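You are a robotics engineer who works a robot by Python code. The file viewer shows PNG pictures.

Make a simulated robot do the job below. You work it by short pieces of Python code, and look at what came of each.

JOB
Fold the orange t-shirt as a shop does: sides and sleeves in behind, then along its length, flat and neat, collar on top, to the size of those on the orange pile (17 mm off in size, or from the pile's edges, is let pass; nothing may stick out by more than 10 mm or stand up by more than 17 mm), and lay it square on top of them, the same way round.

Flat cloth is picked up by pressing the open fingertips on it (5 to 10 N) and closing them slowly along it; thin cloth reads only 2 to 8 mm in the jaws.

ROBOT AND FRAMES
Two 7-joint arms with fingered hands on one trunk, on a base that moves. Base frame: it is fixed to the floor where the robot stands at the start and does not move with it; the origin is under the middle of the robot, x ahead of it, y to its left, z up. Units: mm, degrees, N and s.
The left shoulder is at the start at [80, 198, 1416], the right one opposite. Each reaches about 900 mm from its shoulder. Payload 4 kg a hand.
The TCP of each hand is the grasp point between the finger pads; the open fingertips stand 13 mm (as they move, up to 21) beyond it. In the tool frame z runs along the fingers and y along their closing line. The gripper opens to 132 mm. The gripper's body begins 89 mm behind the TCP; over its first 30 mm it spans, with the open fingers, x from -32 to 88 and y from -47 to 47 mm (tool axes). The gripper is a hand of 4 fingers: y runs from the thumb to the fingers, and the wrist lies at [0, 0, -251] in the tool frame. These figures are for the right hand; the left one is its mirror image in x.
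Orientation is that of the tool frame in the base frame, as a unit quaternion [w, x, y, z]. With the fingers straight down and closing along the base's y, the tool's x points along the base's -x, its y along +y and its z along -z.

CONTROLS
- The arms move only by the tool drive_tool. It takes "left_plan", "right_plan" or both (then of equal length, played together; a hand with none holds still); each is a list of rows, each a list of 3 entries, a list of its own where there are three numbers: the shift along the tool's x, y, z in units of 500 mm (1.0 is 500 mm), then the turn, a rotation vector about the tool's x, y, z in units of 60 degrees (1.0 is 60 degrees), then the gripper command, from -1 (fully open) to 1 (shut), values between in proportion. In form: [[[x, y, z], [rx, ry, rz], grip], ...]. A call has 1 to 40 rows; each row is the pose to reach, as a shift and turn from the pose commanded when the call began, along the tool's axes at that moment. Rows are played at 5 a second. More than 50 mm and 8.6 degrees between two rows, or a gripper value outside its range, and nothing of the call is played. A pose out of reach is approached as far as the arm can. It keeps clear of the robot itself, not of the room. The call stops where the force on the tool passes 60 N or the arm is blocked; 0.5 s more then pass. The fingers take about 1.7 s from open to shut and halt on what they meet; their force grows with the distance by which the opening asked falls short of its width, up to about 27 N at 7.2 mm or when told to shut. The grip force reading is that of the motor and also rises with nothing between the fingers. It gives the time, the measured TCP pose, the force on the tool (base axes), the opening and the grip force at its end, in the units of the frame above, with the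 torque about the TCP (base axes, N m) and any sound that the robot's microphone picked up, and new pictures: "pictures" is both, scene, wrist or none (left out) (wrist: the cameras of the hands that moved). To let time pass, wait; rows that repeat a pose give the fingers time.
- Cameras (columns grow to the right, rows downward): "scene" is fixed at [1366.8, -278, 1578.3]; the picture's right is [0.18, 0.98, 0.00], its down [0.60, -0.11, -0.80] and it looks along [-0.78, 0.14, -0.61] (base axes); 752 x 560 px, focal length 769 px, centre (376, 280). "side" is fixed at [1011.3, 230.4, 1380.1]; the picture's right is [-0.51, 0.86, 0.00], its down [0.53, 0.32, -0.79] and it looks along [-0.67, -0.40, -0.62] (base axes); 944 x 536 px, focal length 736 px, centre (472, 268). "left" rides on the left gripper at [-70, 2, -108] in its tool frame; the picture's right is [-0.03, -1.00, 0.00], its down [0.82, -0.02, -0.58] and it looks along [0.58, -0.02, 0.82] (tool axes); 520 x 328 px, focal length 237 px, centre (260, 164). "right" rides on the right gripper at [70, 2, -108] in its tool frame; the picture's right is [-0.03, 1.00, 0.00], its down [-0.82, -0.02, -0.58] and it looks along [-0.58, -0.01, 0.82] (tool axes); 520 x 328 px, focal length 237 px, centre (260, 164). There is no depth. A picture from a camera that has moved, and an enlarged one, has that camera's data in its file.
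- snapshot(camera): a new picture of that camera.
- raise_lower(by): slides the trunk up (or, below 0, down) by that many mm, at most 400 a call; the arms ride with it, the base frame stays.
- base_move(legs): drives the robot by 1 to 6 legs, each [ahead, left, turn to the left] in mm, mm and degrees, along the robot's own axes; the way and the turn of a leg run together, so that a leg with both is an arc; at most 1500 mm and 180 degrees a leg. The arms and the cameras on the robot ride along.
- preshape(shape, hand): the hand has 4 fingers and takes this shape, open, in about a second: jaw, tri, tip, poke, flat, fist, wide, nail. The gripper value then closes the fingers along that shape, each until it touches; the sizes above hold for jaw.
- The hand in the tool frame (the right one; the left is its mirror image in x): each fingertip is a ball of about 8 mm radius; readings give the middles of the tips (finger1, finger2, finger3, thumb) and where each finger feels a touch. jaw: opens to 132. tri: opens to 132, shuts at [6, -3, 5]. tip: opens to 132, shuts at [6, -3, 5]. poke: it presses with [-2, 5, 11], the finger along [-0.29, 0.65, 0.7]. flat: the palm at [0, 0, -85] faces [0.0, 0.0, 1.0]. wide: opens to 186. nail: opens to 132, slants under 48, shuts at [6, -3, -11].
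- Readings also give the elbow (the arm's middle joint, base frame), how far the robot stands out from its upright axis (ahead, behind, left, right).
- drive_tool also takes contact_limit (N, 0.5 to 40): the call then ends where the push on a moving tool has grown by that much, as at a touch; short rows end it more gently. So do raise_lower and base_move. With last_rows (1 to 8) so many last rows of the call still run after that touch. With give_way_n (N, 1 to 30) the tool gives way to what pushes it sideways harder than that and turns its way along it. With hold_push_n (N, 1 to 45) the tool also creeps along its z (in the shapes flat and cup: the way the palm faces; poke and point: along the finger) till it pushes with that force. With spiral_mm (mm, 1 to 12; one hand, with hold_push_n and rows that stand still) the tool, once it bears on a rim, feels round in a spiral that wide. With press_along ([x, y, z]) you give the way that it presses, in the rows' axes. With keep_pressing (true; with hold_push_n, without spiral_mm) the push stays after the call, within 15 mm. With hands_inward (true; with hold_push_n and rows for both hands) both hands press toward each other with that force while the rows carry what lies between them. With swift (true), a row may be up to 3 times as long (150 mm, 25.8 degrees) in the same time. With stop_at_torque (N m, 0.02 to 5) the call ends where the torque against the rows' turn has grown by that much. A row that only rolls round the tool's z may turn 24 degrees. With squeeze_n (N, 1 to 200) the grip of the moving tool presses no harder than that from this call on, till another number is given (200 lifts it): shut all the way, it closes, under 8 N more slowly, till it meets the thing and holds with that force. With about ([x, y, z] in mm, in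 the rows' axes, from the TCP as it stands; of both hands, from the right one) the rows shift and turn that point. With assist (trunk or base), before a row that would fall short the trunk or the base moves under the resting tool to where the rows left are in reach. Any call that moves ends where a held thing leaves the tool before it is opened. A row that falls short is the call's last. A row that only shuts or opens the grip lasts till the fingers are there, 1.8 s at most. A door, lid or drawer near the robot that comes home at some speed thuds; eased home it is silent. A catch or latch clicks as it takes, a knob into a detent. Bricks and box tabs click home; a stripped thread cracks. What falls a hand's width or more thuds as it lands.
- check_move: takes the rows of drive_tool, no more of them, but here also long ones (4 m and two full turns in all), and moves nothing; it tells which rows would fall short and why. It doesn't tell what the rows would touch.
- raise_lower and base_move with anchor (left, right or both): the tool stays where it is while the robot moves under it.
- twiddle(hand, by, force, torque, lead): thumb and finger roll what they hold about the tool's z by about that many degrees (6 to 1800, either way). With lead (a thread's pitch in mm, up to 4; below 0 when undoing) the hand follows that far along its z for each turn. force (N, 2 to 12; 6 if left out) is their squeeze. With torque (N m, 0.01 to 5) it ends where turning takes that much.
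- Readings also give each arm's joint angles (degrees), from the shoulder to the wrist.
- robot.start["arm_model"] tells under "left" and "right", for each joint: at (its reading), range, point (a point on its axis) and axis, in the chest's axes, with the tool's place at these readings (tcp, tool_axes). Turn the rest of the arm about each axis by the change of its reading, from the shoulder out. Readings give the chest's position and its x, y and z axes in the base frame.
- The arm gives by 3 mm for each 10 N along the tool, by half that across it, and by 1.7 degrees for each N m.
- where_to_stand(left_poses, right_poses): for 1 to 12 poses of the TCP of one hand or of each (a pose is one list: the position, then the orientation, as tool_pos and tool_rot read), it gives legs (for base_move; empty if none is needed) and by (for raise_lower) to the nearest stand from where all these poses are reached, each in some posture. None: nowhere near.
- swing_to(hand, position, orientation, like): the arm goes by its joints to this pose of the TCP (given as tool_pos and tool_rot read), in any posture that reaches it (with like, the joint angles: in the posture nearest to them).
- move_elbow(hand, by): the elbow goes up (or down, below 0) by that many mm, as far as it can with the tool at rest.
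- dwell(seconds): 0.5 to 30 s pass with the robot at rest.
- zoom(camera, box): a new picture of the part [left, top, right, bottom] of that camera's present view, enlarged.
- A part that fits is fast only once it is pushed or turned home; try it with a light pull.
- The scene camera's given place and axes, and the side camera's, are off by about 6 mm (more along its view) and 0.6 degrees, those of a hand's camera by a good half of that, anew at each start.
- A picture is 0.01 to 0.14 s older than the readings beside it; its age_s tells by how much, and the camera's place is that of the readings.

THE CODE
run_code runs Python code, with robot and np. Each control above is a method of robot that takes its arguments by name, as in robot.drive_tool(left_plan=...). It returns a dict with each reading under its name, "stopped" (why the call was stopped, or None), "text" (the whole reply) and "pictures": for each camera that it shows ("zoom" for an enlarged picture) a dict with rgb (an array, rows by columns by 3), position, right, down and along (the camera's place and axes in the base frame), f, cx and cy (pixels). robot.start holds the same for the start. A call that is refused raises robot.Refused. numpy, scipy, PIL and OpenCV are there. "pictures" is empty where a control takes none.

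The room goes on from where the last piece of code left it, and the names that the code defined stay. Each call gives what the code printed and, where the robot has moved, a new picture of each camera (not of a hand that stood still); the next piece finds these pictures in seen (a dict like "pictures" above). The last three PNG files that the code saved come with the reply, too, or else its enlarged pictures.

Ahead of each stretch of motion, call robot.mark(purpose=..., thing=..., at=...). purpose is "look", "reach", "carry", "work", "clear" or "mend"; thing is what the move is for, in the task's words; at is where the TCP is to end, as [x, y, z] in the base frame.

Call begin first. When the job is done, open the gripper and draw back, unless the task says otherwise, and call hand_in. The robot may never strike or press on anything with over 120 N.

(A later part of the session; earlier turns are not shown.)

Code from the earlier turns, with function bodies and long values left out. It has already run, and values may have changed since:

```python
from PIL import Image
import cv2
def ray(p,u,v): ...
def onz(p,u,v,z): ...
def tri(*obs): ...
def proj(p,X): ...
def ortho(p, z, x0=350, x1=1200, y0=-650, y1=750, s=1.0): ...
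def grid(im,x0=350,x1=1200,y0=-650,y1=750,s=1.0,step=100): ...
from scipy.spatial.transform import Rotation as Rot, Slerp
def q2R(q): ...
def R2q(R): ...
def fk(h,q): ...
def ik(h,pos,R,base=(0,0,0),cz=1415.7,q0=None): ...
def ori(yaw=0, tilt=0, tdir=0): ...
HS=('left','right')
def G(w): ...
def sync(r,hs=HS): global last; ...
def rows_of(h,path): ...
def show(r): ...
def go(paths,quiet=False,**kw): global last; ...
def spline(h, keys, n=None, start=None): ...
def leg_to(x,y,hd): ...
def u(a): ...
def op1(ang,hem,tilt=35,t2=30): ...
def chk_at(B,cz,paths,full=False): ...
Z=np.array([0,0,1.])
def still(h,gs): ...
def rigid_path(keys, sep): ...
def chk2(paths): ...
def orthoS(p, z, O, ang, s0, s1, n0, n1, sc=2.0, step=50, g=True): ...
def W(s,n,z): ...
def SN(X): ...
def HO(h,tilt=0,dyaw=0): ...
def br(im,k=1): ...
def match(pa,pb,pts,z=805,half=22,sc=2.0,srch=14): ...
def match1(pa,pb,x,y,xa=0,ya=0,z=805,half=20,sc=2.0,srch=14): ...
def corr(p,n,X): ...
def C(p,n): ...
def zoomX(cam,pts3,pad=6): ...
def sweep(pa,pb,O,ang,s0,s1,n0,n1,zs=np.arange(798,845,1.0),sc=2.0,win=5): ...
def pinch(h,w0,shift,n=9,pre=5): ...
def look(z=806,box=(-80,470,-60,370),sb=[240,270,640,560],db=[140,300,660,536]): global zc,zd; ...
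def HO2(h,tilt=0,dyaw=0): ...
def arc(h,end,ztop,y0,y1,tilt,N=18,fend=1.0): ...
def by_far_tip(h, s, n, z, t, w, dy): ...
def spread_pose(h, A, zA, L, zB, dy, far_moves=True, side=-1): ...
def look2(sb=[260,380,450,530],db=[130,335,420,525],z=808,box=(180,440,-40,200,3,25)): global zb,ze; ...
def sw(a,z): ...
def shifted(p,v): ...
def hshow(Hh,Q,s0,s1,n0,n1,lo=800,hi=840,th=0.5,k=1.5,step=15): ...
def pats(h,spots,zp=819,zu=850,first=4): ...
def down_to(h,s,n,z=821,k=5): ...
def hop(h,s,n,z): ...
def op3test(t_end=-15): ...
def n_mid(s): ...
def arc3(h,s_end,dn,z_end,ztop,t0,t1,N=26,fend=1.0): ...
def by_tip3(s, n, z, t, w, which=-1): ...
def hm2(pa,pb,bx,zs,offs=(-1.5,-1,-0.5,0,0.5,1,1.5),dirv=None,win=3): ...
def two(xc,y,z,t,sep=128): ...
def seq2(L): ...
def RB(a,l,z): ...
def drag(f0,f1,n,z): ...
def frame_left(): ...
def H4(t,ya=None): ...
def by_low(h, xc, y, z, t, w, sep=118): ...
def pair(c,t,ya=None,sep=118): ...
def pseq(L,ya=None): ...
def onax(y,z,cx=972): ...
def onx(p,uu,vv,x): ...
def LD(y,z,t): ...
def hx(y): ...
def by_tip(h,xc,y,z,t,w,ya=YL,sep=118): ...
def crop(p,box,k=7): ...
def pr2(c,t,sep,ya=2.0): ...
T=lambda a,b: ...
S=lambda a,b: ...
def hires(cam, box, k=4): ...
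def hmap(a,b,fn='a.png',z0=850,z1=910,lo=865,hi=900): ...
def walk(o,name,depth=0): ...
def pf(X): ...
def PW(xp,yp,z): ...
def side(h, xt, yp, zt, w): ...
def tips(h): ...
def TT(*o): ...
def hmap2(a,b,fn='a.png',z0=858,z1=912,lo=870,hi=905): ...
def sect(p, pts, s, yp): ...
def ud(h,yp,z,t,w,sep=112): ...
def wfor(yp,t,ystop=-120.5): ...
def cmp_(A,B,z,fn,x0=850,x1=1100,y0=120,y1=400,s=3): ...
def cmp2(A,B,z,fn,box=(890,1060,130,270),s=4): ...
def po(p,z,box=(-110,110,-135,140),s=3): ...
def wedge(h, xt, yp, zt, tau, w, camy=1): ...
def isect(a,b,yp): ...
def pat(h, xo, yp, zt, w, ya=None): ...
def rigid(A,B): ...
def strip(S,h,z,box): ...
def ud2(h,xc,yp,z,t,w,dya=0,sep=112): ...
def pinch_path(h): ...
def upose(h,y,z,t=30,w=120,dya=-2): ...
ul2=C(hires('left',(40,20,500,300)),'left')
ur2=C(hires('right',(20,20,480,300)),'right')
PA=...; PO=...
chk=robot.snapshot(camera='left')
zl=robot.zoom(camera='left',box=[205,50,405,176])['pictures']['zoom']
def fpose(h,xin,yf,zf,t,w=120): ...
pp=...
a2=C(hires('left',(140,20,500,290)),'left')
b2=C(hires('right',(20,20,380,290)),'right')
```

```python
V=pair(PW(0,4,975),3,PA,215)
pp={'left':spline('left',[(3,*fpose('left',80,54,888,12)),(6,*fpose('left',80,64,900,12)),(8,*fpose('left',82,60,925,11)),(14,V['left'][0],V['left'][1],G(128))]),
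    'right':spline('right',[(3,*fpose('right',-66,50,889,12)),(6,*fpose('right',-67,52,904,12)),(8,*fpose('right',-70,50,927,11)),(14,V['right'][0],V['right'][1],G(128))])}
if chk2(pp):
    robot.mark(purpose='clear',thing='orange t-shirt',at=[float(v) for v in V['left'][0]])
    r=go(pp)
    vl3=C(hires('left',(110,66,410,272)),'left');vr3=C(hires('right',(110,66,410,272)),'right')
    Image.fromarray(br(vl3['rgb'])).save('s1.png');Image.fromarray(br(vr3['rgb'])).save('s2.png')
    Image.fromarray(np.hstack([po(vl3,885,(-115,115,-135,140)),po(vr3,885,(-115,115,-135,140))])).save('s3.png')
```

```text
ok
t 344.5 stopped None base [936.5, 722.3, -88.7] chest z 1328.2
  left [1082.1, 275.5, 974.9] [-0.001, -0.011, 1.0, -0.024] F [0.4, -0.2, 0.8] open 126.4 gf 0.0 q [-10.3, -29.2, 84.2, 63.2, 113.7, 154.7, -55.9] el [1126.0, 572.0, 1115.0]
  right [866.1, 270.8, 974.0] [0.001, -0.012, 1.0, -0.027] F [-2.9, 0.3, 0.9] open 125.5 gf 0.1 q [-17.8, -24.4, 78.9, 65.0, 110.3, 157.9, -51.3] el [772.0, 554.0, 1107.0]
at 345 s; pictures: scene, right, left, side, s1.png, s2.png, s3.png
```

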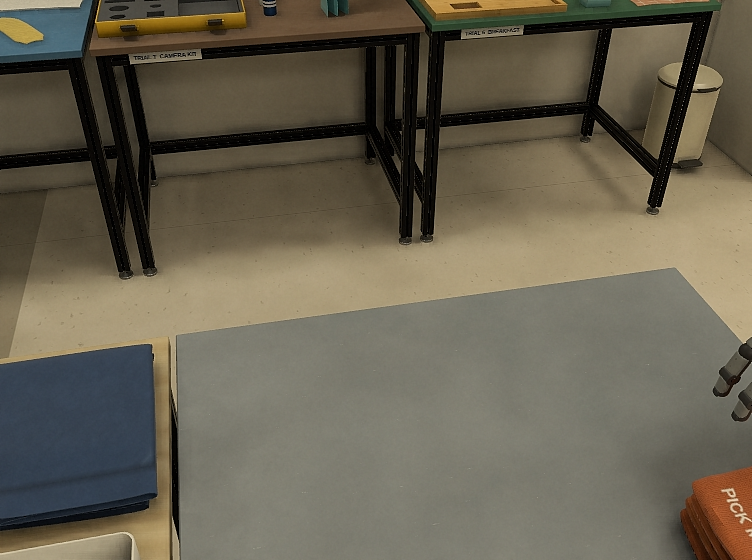

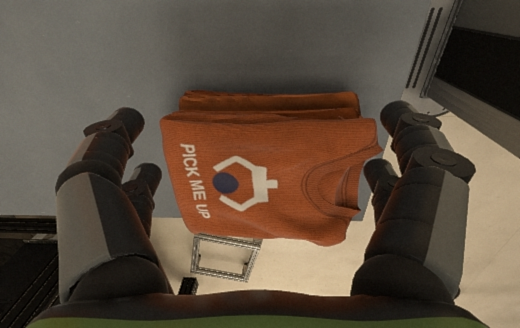

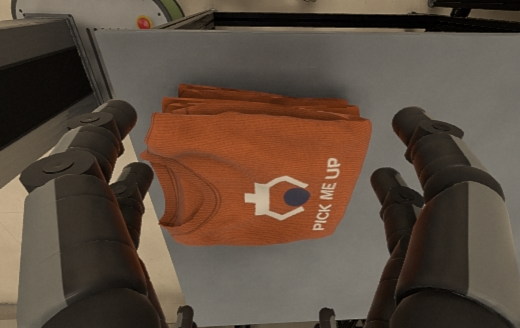

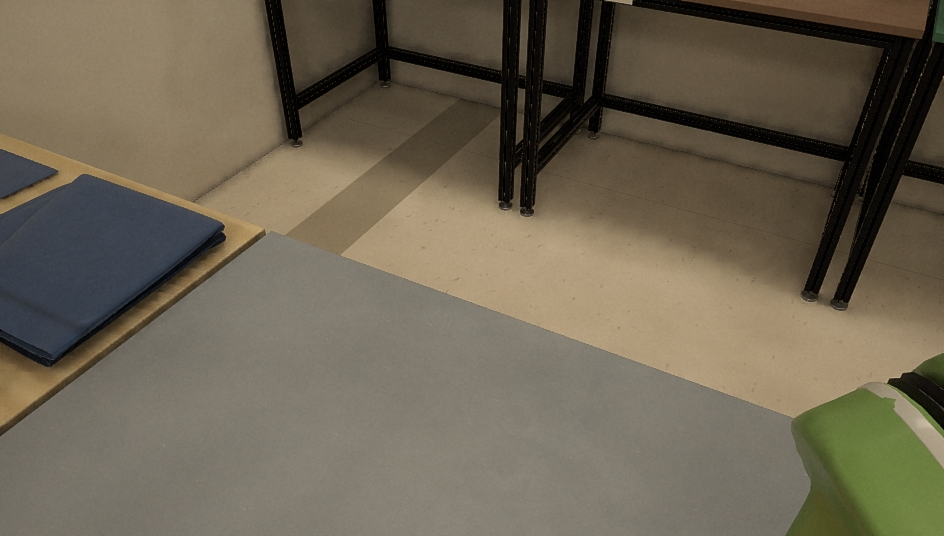

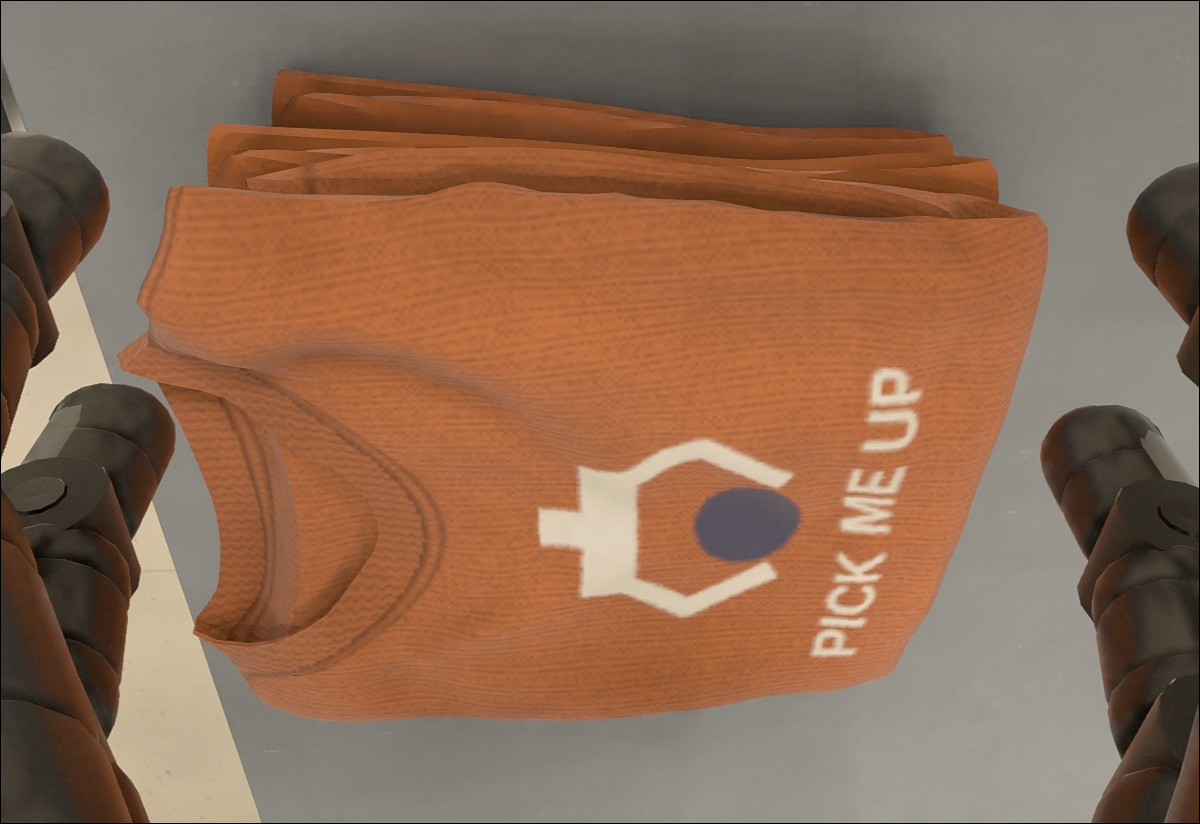

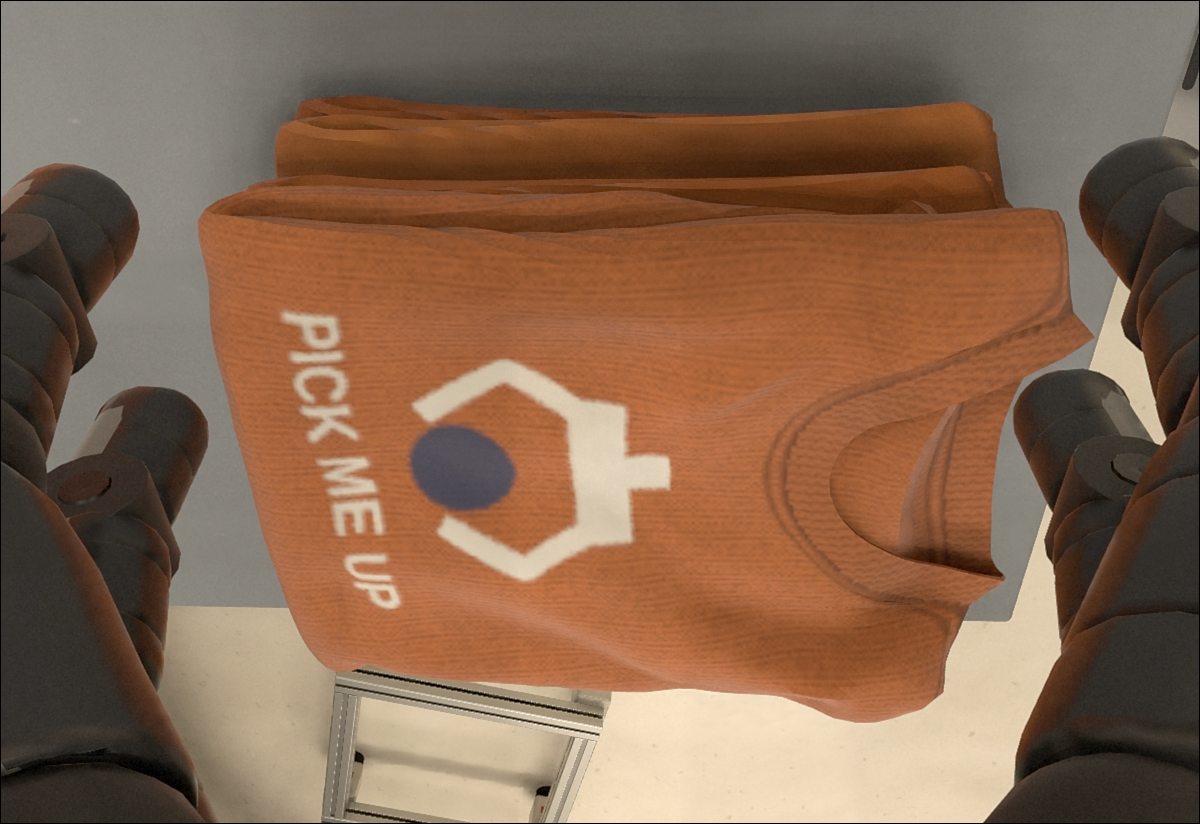

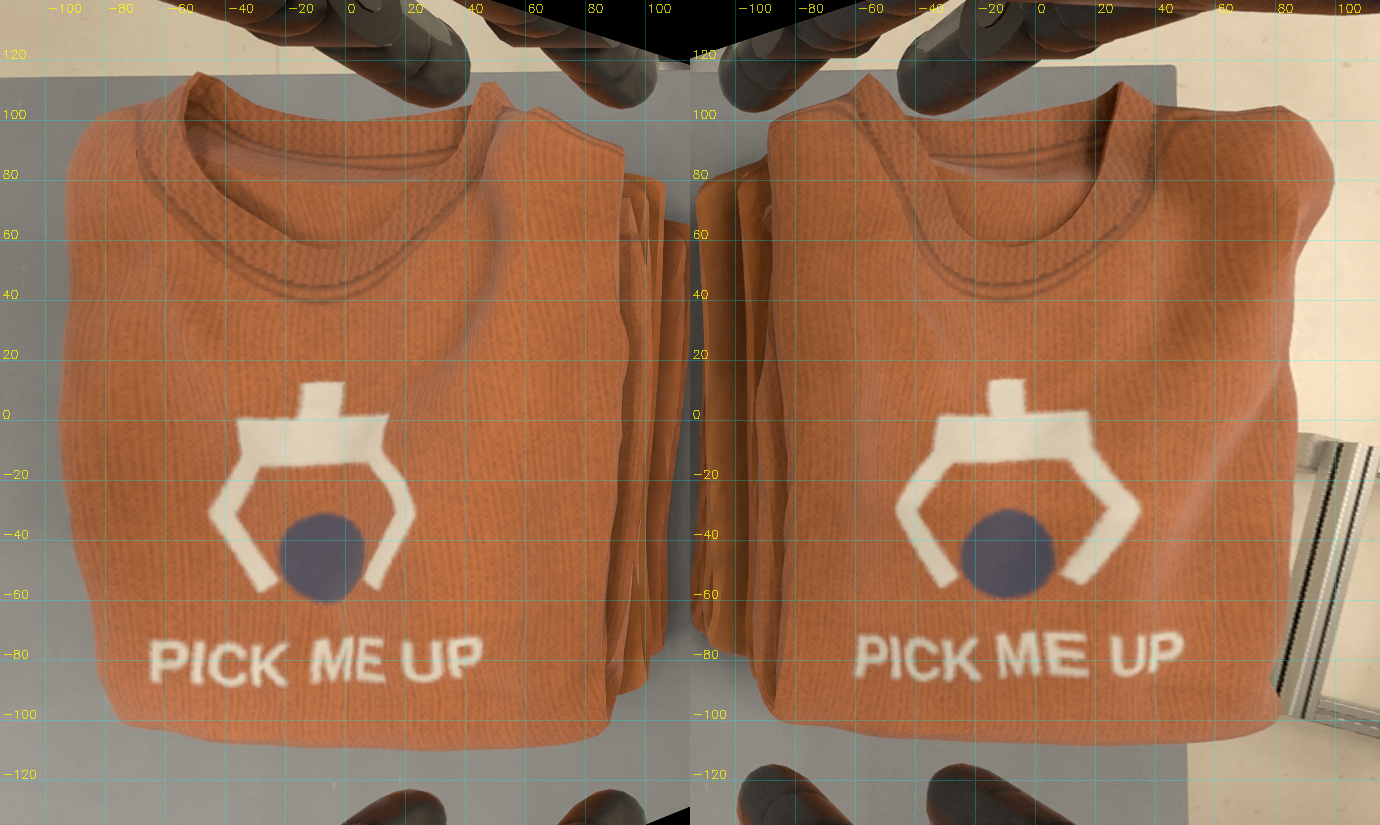

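```python
for k,(a_,b_) in {'far collar tip':((119,358),(1004,578)),'near collar tip':((194,630),(1093,337)),'logo far':((540,509),(669,488)),'logo near':((539,546),(668,457)),'dot':((747,524),(463,467)),'neck':((378,535),(831,487)),'far sh corner':((170,188),(940,697)),'seam pucker':((138,301),(968,607))}.items(): print(k,TT((vl3,*a_,1),(vr3,*b_,1)))
def oz(p,pts,z): return [pf(onz(p,a_,b_,z)) for a_,b_ in pts]
print('nose L',oz(vl3,[(1045,230),(1035,330),(1000,440),(965,520),(925,620),(890,672)],874))
print('nose R',oz(vr3,[(200,222),(215,330),(245,450),(275,560),(305,640)],874))
print('far upper edge',oz(vl3,[(170,188),(380,197),(480,183),(620,194),(800,212),(950,218)],882))
print('far lower edge',oz(vl3,[(248,178),(350,154),(450,148),(600,156),(800,175),(960,196)],868))
print('near upper edge',oz(vr3,[(1055,211),(900,213),(750,216),(550,232),(350,222),(230,214)],882))
print('near lower edge',oz(vr3,[(250,194),(330,186),(500,190),(640,192),(780,211),(915,202)],868))
print('top slab',oz(vl3,[(213,126)],845.6),oz(vl3,[(988,160)],853),oz(vr3,[(975,169)],859),oz(vr3,[(270,182)],854))
Hh=hmap2(vl3,vr3,'s1.png',z0=876,z1=908,lo=876,hi=906)
```

```text
far collar tip ([40.9, 119.0, 872.7], [0.1, 0.1])
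near collar tip ([-52.9, 117.9, 880.7], [0.0, 0.0])
logo far ([-2.5, 13.0, 883.3], [0.7, 0.7])
logo near ([-15.1, 13.0, 884.9], [0.3, 0.3])
dot ([-8.6, -45.5, 883.5], [0.9, 0.9])
neck ([-7.8, 57.4, 887.4], [0.6, 0.6])
far sh corner ([88.8, 100.0, 879.4], [6.5, 6.5])
seam pucker ([56.5, 111.3, 870.9], [0.3, 0.3])
nose L [[78.6, -111.0], [50.1, -117.1], [13.5, -117.9], [-17.1, -115.6], [-61.6, -113.5], [-87.9, -107.3]]
nose R [[-79.6, -105.7], [-47.6, -110.3], [-5.7, -112.2], [40.4, -113.4], [79.6, -111.5]]
far upper edge [[91.2, 91.9], [89.4, 46.9], [92.9, 24.7], [90.6, -6.3], [86.5, -47.6], [85.3, -82.9]]
far lower edge [[87.7, 79.3], [93.8, 55.2], [95.5, 32.3], [93.9, -2.3], [89.7, -50.2], [84.6, -90.5]]
near upper edge [[-87.2, 99.7], [-86.5, 65.1], [-85.6, 30.9], [-81.3, -16.1], [-83.6, -64.3], [-85.5, -93.4]]
near lower edge [[-84.5, -93.8], [-86.8, -72.7], [-85.8, -29.8], [-85.4, 5.0], [-80.5, 39.6], [-83.0, 72.0]]
top slab [[91.9, 92.7]] [[88.0, -102.4]] [[-87.8, 87.7]] [[-81.8, -94.1]]
at 345 s; pictures: s1.png
```

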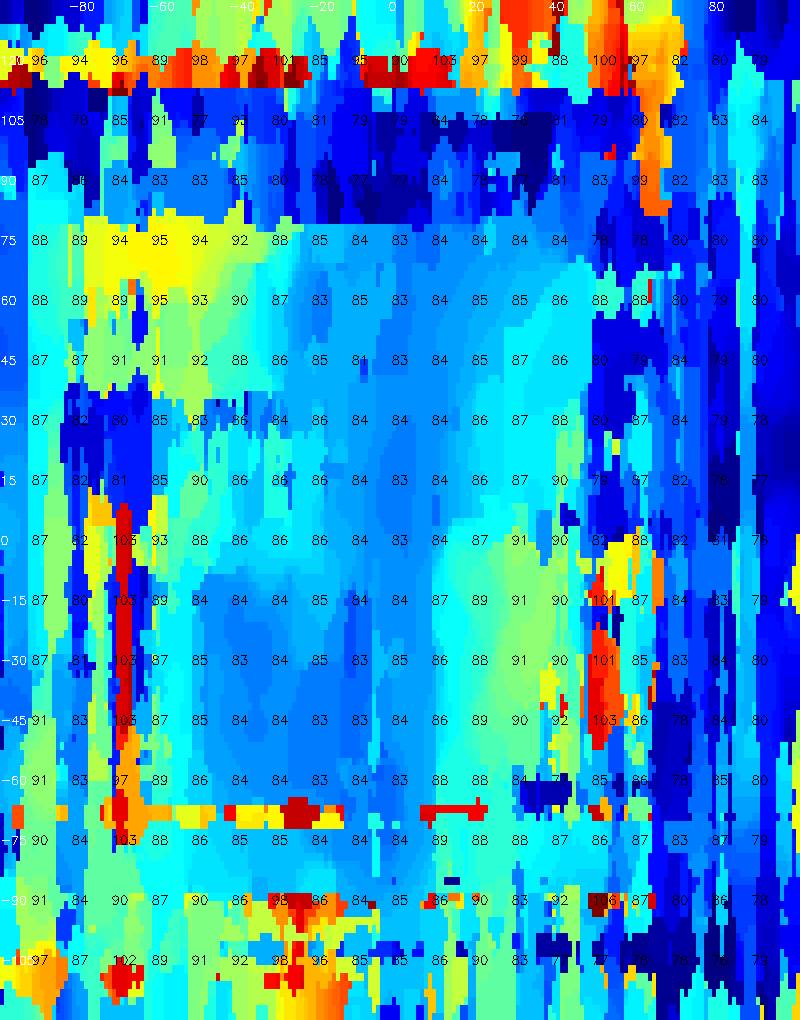

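```python
def rpose(h,xin,yr,zr,t,w=128):
    sg=1 if h=='left' else -1;d=u(PA+90);c,sn=np.cos(np.radians(t)),np.sin(np.radians(t))
    tip=PW(xin+sg*18,yr,zr)
    return (tip-(w/2+8)*(c*d-sn*Z)-5*(-sn*d-c*Z),H4(t,PA),G(w))
Rv=Rot.from_rotvec(np.radians(-32)*u(PA+90))*H4(3,PA)
pv=PW(-135,15,862)
mid=Rot.from_rotvec(np.radians(-16)*u(PA+90))*H4(3,PA)
pp={'right':spline('right',[(4,PW(-133,10,925),mid,G(128)),(9,pv,Rv,G(128))]),
    'left':spline('left',[(9,*rpose('left',72,75,925,15))])}
if chk2(pp):
    robot.mark(purpose='look',thing='orange t-shirt',at=[float(v) for v in pv])
    r=go(pp)
    for h in HS: print(h,tips(h))
    s0=C(hires('right',(90,170,430,310)),'right');print(pf(s0['position']),s0['position'][2])
    Image.fromarray(br(s0['rgb'])).save('s1.png')
```

```text
ok
t 347.5 stopped None base [936.5, 722.3, -88.7] chest z 1322.9
  left [1064.7, 279.1, 948.9] [0.001, -0.009, 0.992, -0.129] F [0.2, 1.2, 1.6] open 126.4 gf 0.0 q [-15.2, -33.9, 68.7, 86.2, 125.3, 135.5, -37.5] el [1130.0, 617.0, 1066.0]
  right [838.2, 282.4, 861.5] [0.278, -0.007, 0.96, -0.022] F [-2.9, 0.4, 0.0] open 125.5 gf 0.1 q [7.9, -18.3, 40.5, 84.5, 164.7, 133.0, -46.8] el [738.0, 594.0, 1022.0]
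left [[109.0, 74.1, 926.3], [73.1, 74.6, 925.1], [71.8, -65.1, 962.8], [109.0, -64.3, 962.7]]
right [[-147.2, 87.1, 843.9], [-116.9, 86.1, 863.4], [-119.3, -57.2, 869.6], [-150.6, -57.4, 851.4]]
[-258.1, 21.3] 919.6395620770459
at 347 s; pictures: scene, right, left, side, s1.png
```

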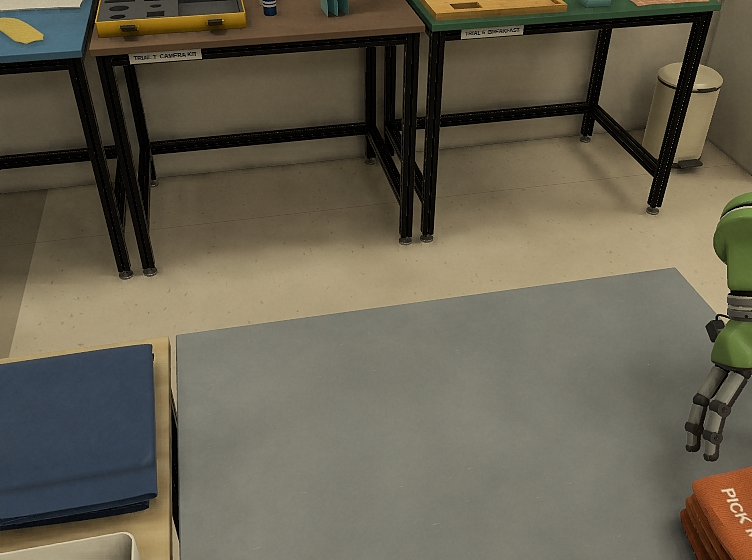

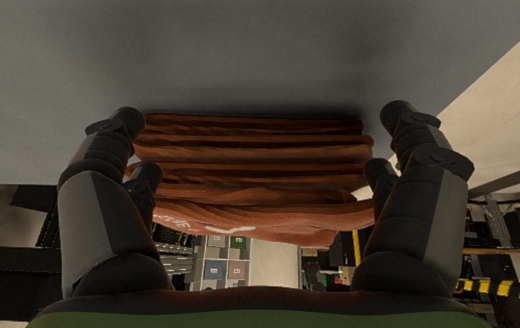

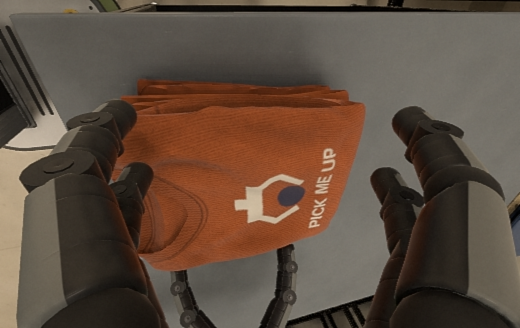

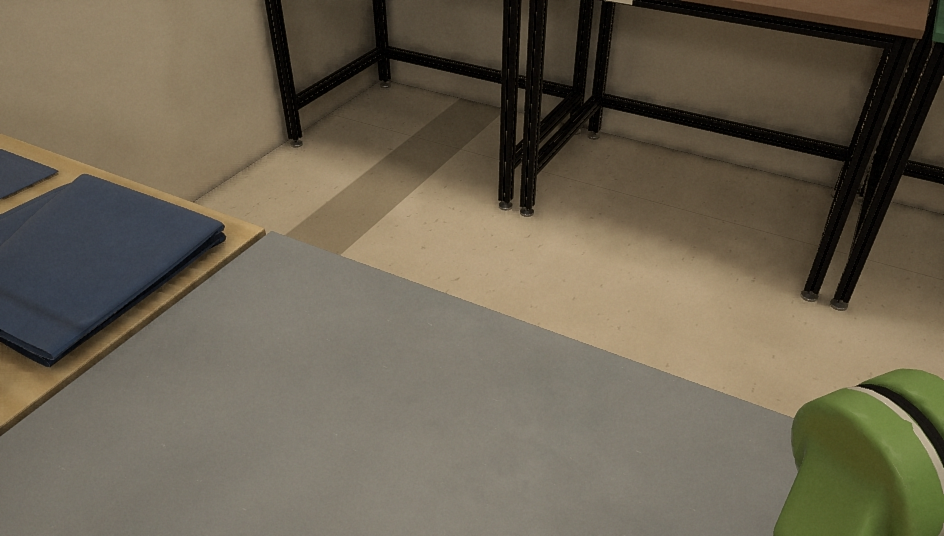

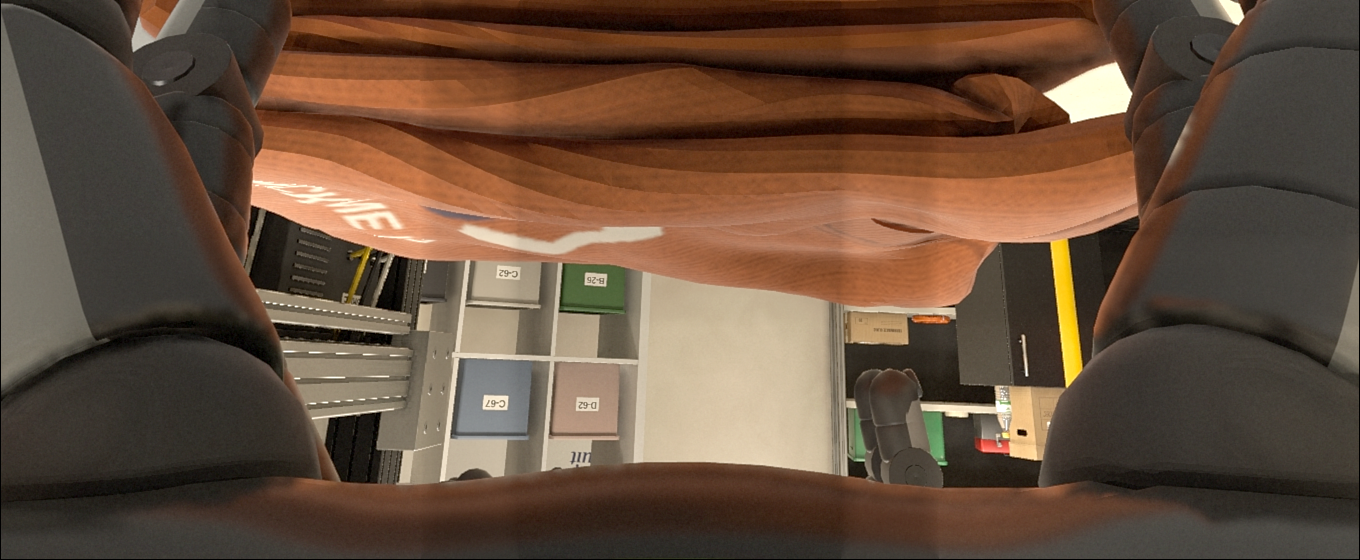

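```python
def onx(p,u_,v_,x):
    o,d=ray(p,u_,v_);n=u(PA);t=(PW(x,0,0)-o)@n/(d@n);X=o+t*d;return [pf(X)[1],round(float(X[2]),1)]
print('tip mark',onx(s0,893,370,73),onx(s0,872,369,109))
for uv in ((300,226),(420,259),(540,263),(650,274),(760,293),(850,305),(920,306),(960,302),(990,245)):
    print(uv,[(x,onx(s0,*uv,x)) for x in (40,62,78)])
print('near',[onx(s0,*uv,-60) for uv in ((400,180),(560,226),(700,222),(850,218),(960,238),(1030,242),(1100,228))])
def sideview(p,x=70,box=(-130,130,845,925),s=5):
    ys=np.arange(box[0],box[1],1/s);zs=np.arange(box[3],box[2],-1/s);Yg,Zg=np.meshgrid(ys,zs)
    B=PW(x,0,0)+Yg[...,None]*u(PA+90)+Zg[...,None]*Z
    uv=proj(p,B).astype(np.float32);im=br(cv2.remap(p['rgb'],uv[...,0],uv[...,1],cv2.INTER_LINEAR));ov=im.copy()
    for z in range(850,925,10): c=int((box[3]-z)*s);cv2.line(ov,(0,c),(im.shape[1],c),(0,255,255),1);cv2.putText(im,str(z),(2,c-2),0,0.45,(255,255,0),1)
    for y in range(-120,130,20): c=int((y-box[0])*s);cv2.line(ov,(c,0),(c,im.shape[0]),(0,255,255),1);cv2.putText(im,str(y),(c+2,12),0,0.45,(255,255,0),1)
    return cv2.addWeighted(im,0.7,ov,0.3,0)
Image.fromarray(np.vstack([sideview(s0,68),sideview(s0,-62)])).save('s1.png')
```

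```text
tip mark [74.6, 918.7] [73.0, 918.5]
(300, 226) [(40, [-112.1, 884.1]), (62, [-121.9, 881.4]), (78, [-129.1, 879.5])]
(420, 259) [(40, [-72.8, 892.7]), (62, [-79.7, 890.7]), (78, [-84.8, 889.3])]
(540, 263) [(40, [-35.7, 892.6]), (62, [-39.9, 890.7]), (78, [-42.9, 889.2])]
(650, 274) [(40, [-2.0, 894.7]), (62, [-3.7, 892.9]), (78, [-5.0, 891.6])]
(760, 293) [(40, [31.1, 899.0]), (62, [31.8, 897.5]), (78, [32.3, 896.4])]
(850, 305) [(40, [57.6, 901.5]), (62, [60.2, 900.2]), (78, [62.2, 899.2])]
(920, 306) [(40, [78.0, 901.1]), (62, [82.2, 899.7]), (78, [85.2, 898.7])]
(960, 302) [(40, [89.7, 899.6]), (62, [94.7, 898.1]), (78, [98.4, 897.0])]
(990, 245) [(40, [99.8, 883.0]), (62, [105.6, 880.3]), (78, [109.8, 878.3])]
near [[-47.8, 885.9], [-13.1, 894.3], [15.5, 892.6], [45.9, 890.9], [67.6, 894.1], [81.4, 894.5], [95.4, 891.3]]
at 347 s; pictures: s1.png
```

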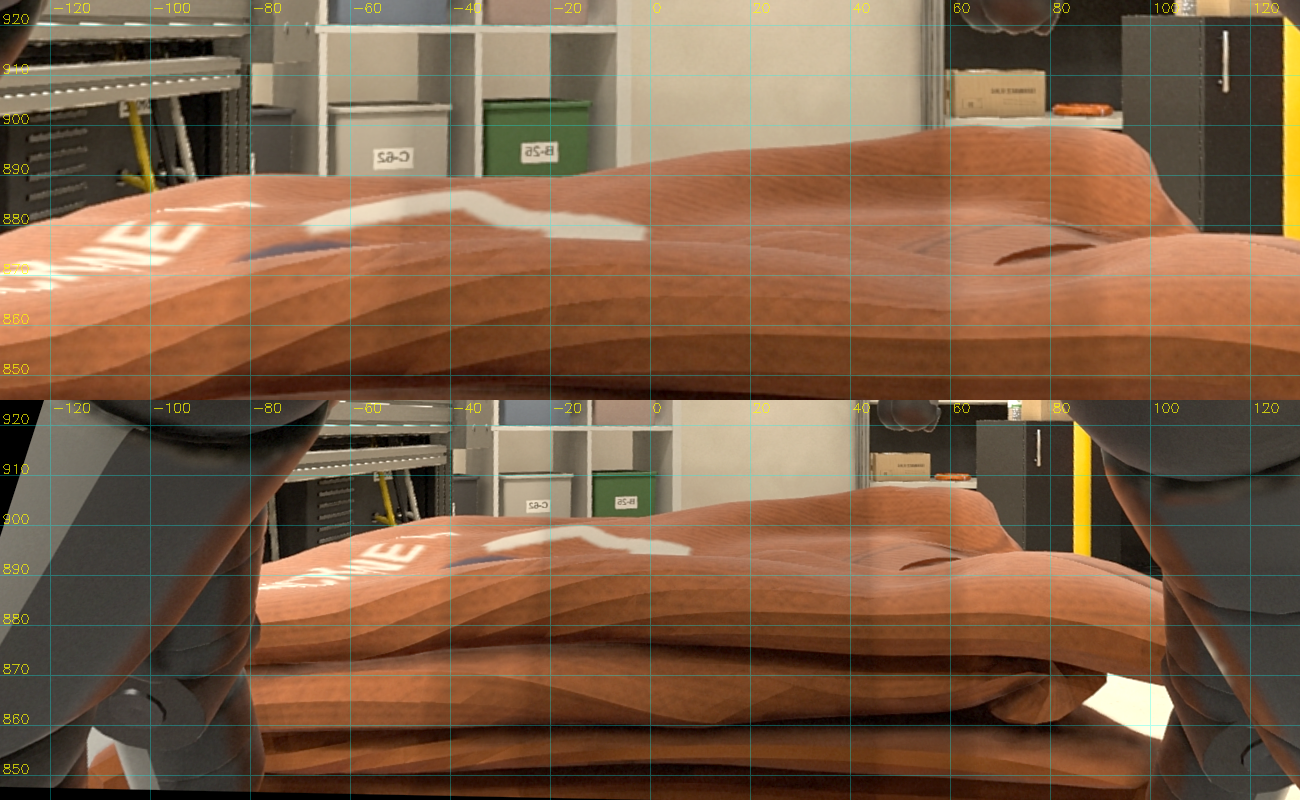

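```python
pp={'left':spline('left',[(3,*rpose('left',69,76,900,15)),(8,*rpose('left',69,76,877,15)),(9,*rpose('left',69,76,877,15))])}
robot.mark(purpose='work',thing='orange t-shirt',at=[float(v) for v in pp['left'][-1][0]])
r=go(pp);print(tips('left'))
s1=C(hires('right',(90,170,430,310)),'right')
pp={'left':spline('left',[(4,*rpose('left',69,76,897,15)),(6,*rpose('left',69,72,920,15))])}
r=go(pp,quiet=True)
s2=C(hires('right',(90,170,430,310)),'right')
Image.fromarray(np.vstack([sideview(s0,68),sideview(s1,68),sideview(s2,68)])).save('s1.png')
```

```text
t 349.3 stopped None base [936.5, 722.3, -88.7] chest z 1323.0
  left [1061.6, 280.1, 902.0] [0.001, -0.009, 0.992, -0.127] F [0.3, 0.3, 3.2] open 126.4 gf 0.1 q [-15.7, -31.7, 59.3, 87.7, 131.6, 126.1, -30.4] el [1133.0, 627.0, 1048.0]
  right [838.3, 282.4, 861.9] [0.278, -0.007, 0.96, -0.022] F [-3.0, 0.6, 0.6] open 125.5 gf 0.1 q [7.9, -18.3, 40.5, 84.5, 164.6, 133.1, -46.8] el [738.0, 594.0, 1022.0]
[[105.9, 75.2, 879.7], [70.0, 75.8, 878.4], [68.7, -64.1, 915.6], [105.9, -63.3, 915.5]]
at 351 s; pictures: scene, left, side, s1.png
```

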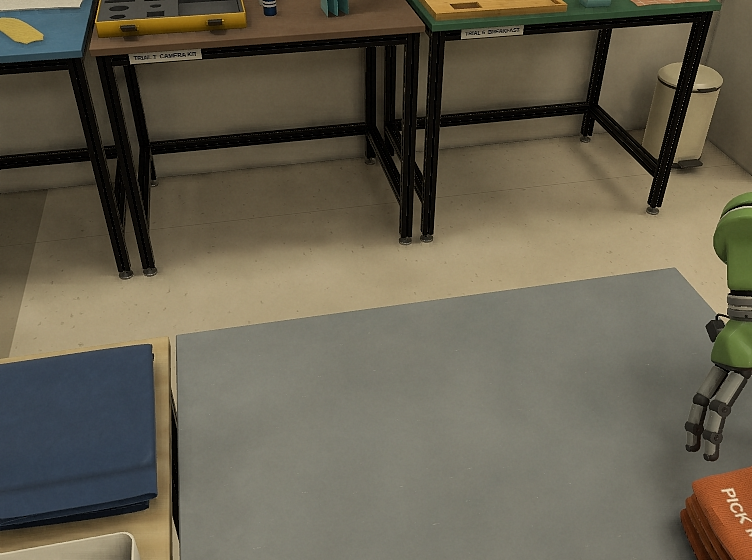

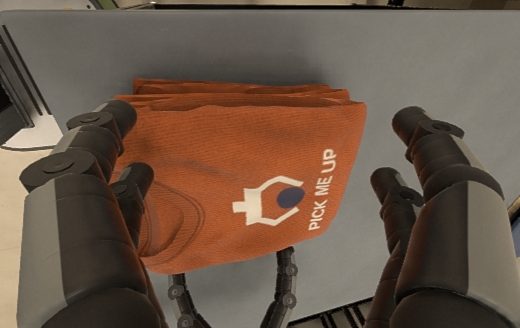

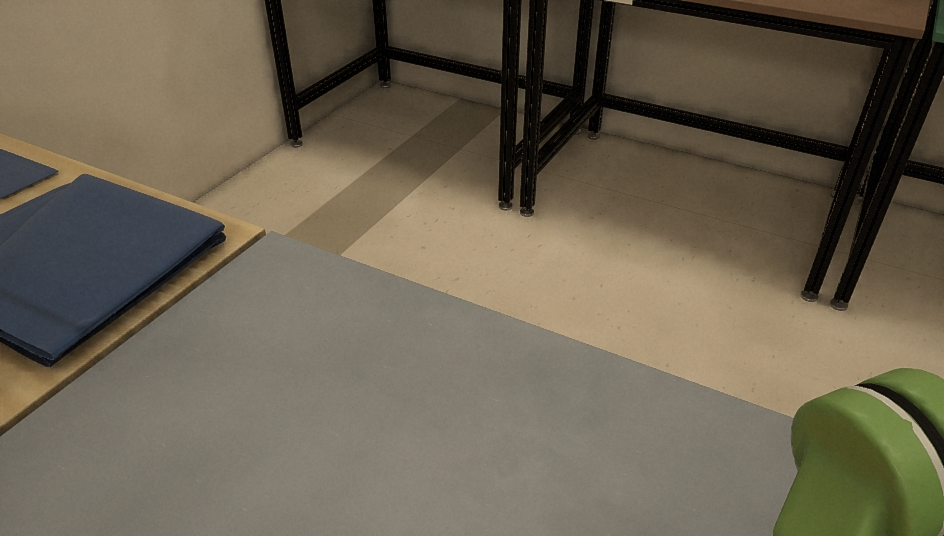

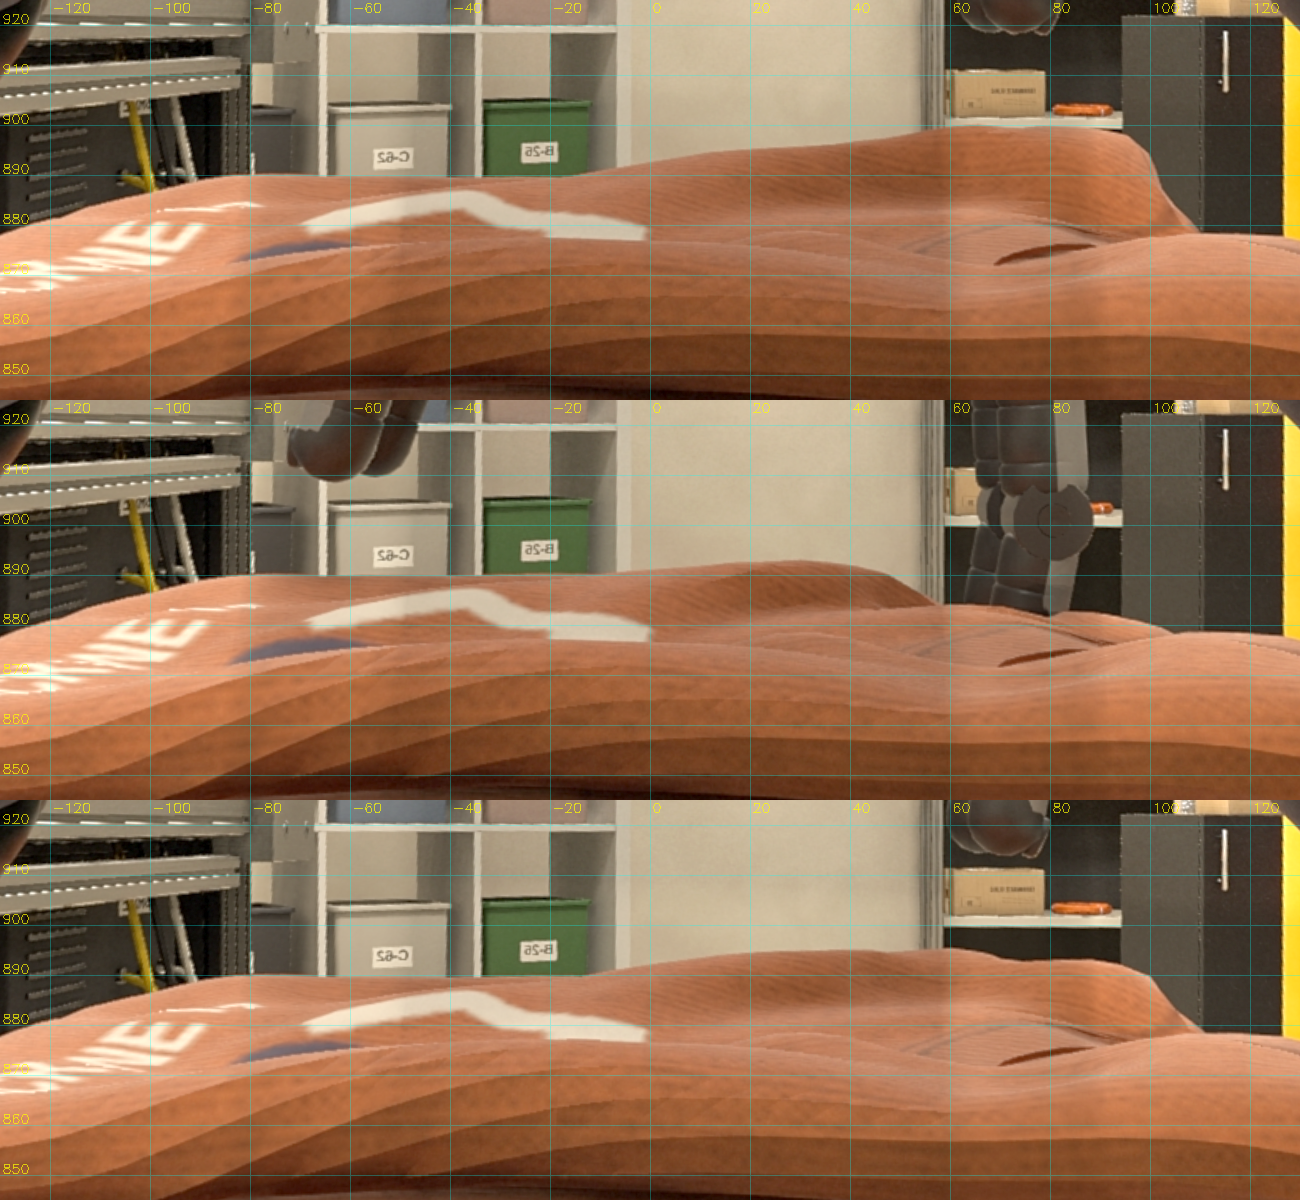

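```python
pp={'left':spline('left',[(3,*rpose('left',68,40,911,15)),(5,*rpose('left',68,36,894,15)),(9,*rpose('left',68,36,878,15)),(10,*rpose('left',68,36,878,15)),(14,*rpose('left',68,36,897,15)),(16,*rpose('left',70,36,922,15))])}
robot.mark(purpose='work',thing='orange t-shirt',at=[float(v) for v in rpose('left',68,36,878,15)[0]])
r=go(pp)
s3=C(hires('right',(90,170,430,310)),'right')
Image.fromarray(np.vstack([sideview(s2,68),sideview(s3,68),sideview(s3,-62)])).save('s1.png')
a=C(hires('left',(70,60,400,290)),'left');Image.fromarray(br(a['rgb'])).save('s2.png')
```

```text
t 354.6 stopped None base [936.5, 722.4, -88.7] chest z 1322.9
  left [1063.8, 240.5, 945.9] [0.001, -0.009, 0.992, -0.129] F [0.4, 0.9, 0.1] open 126.5 gf 0.2 q [-13.8, -24.4, 65.3, 79.4, 126.7, 134.2, -37.8] el [1123.0, 581.0, 1067.0]
  right [838.2, 282.3, 861.9] [0.278, -0.007, 0.96, -0.022] F [-3.4, -0.1, -0.1] open 125.5 gf 0.1 q [7.9, -18.4, 40.5, 84.6, 164.6, 133.1, -46.8] el [738.0, 594.0, 1022.0]
at 355 s; pictures: scene, left, side, s1.png, s2.png
```

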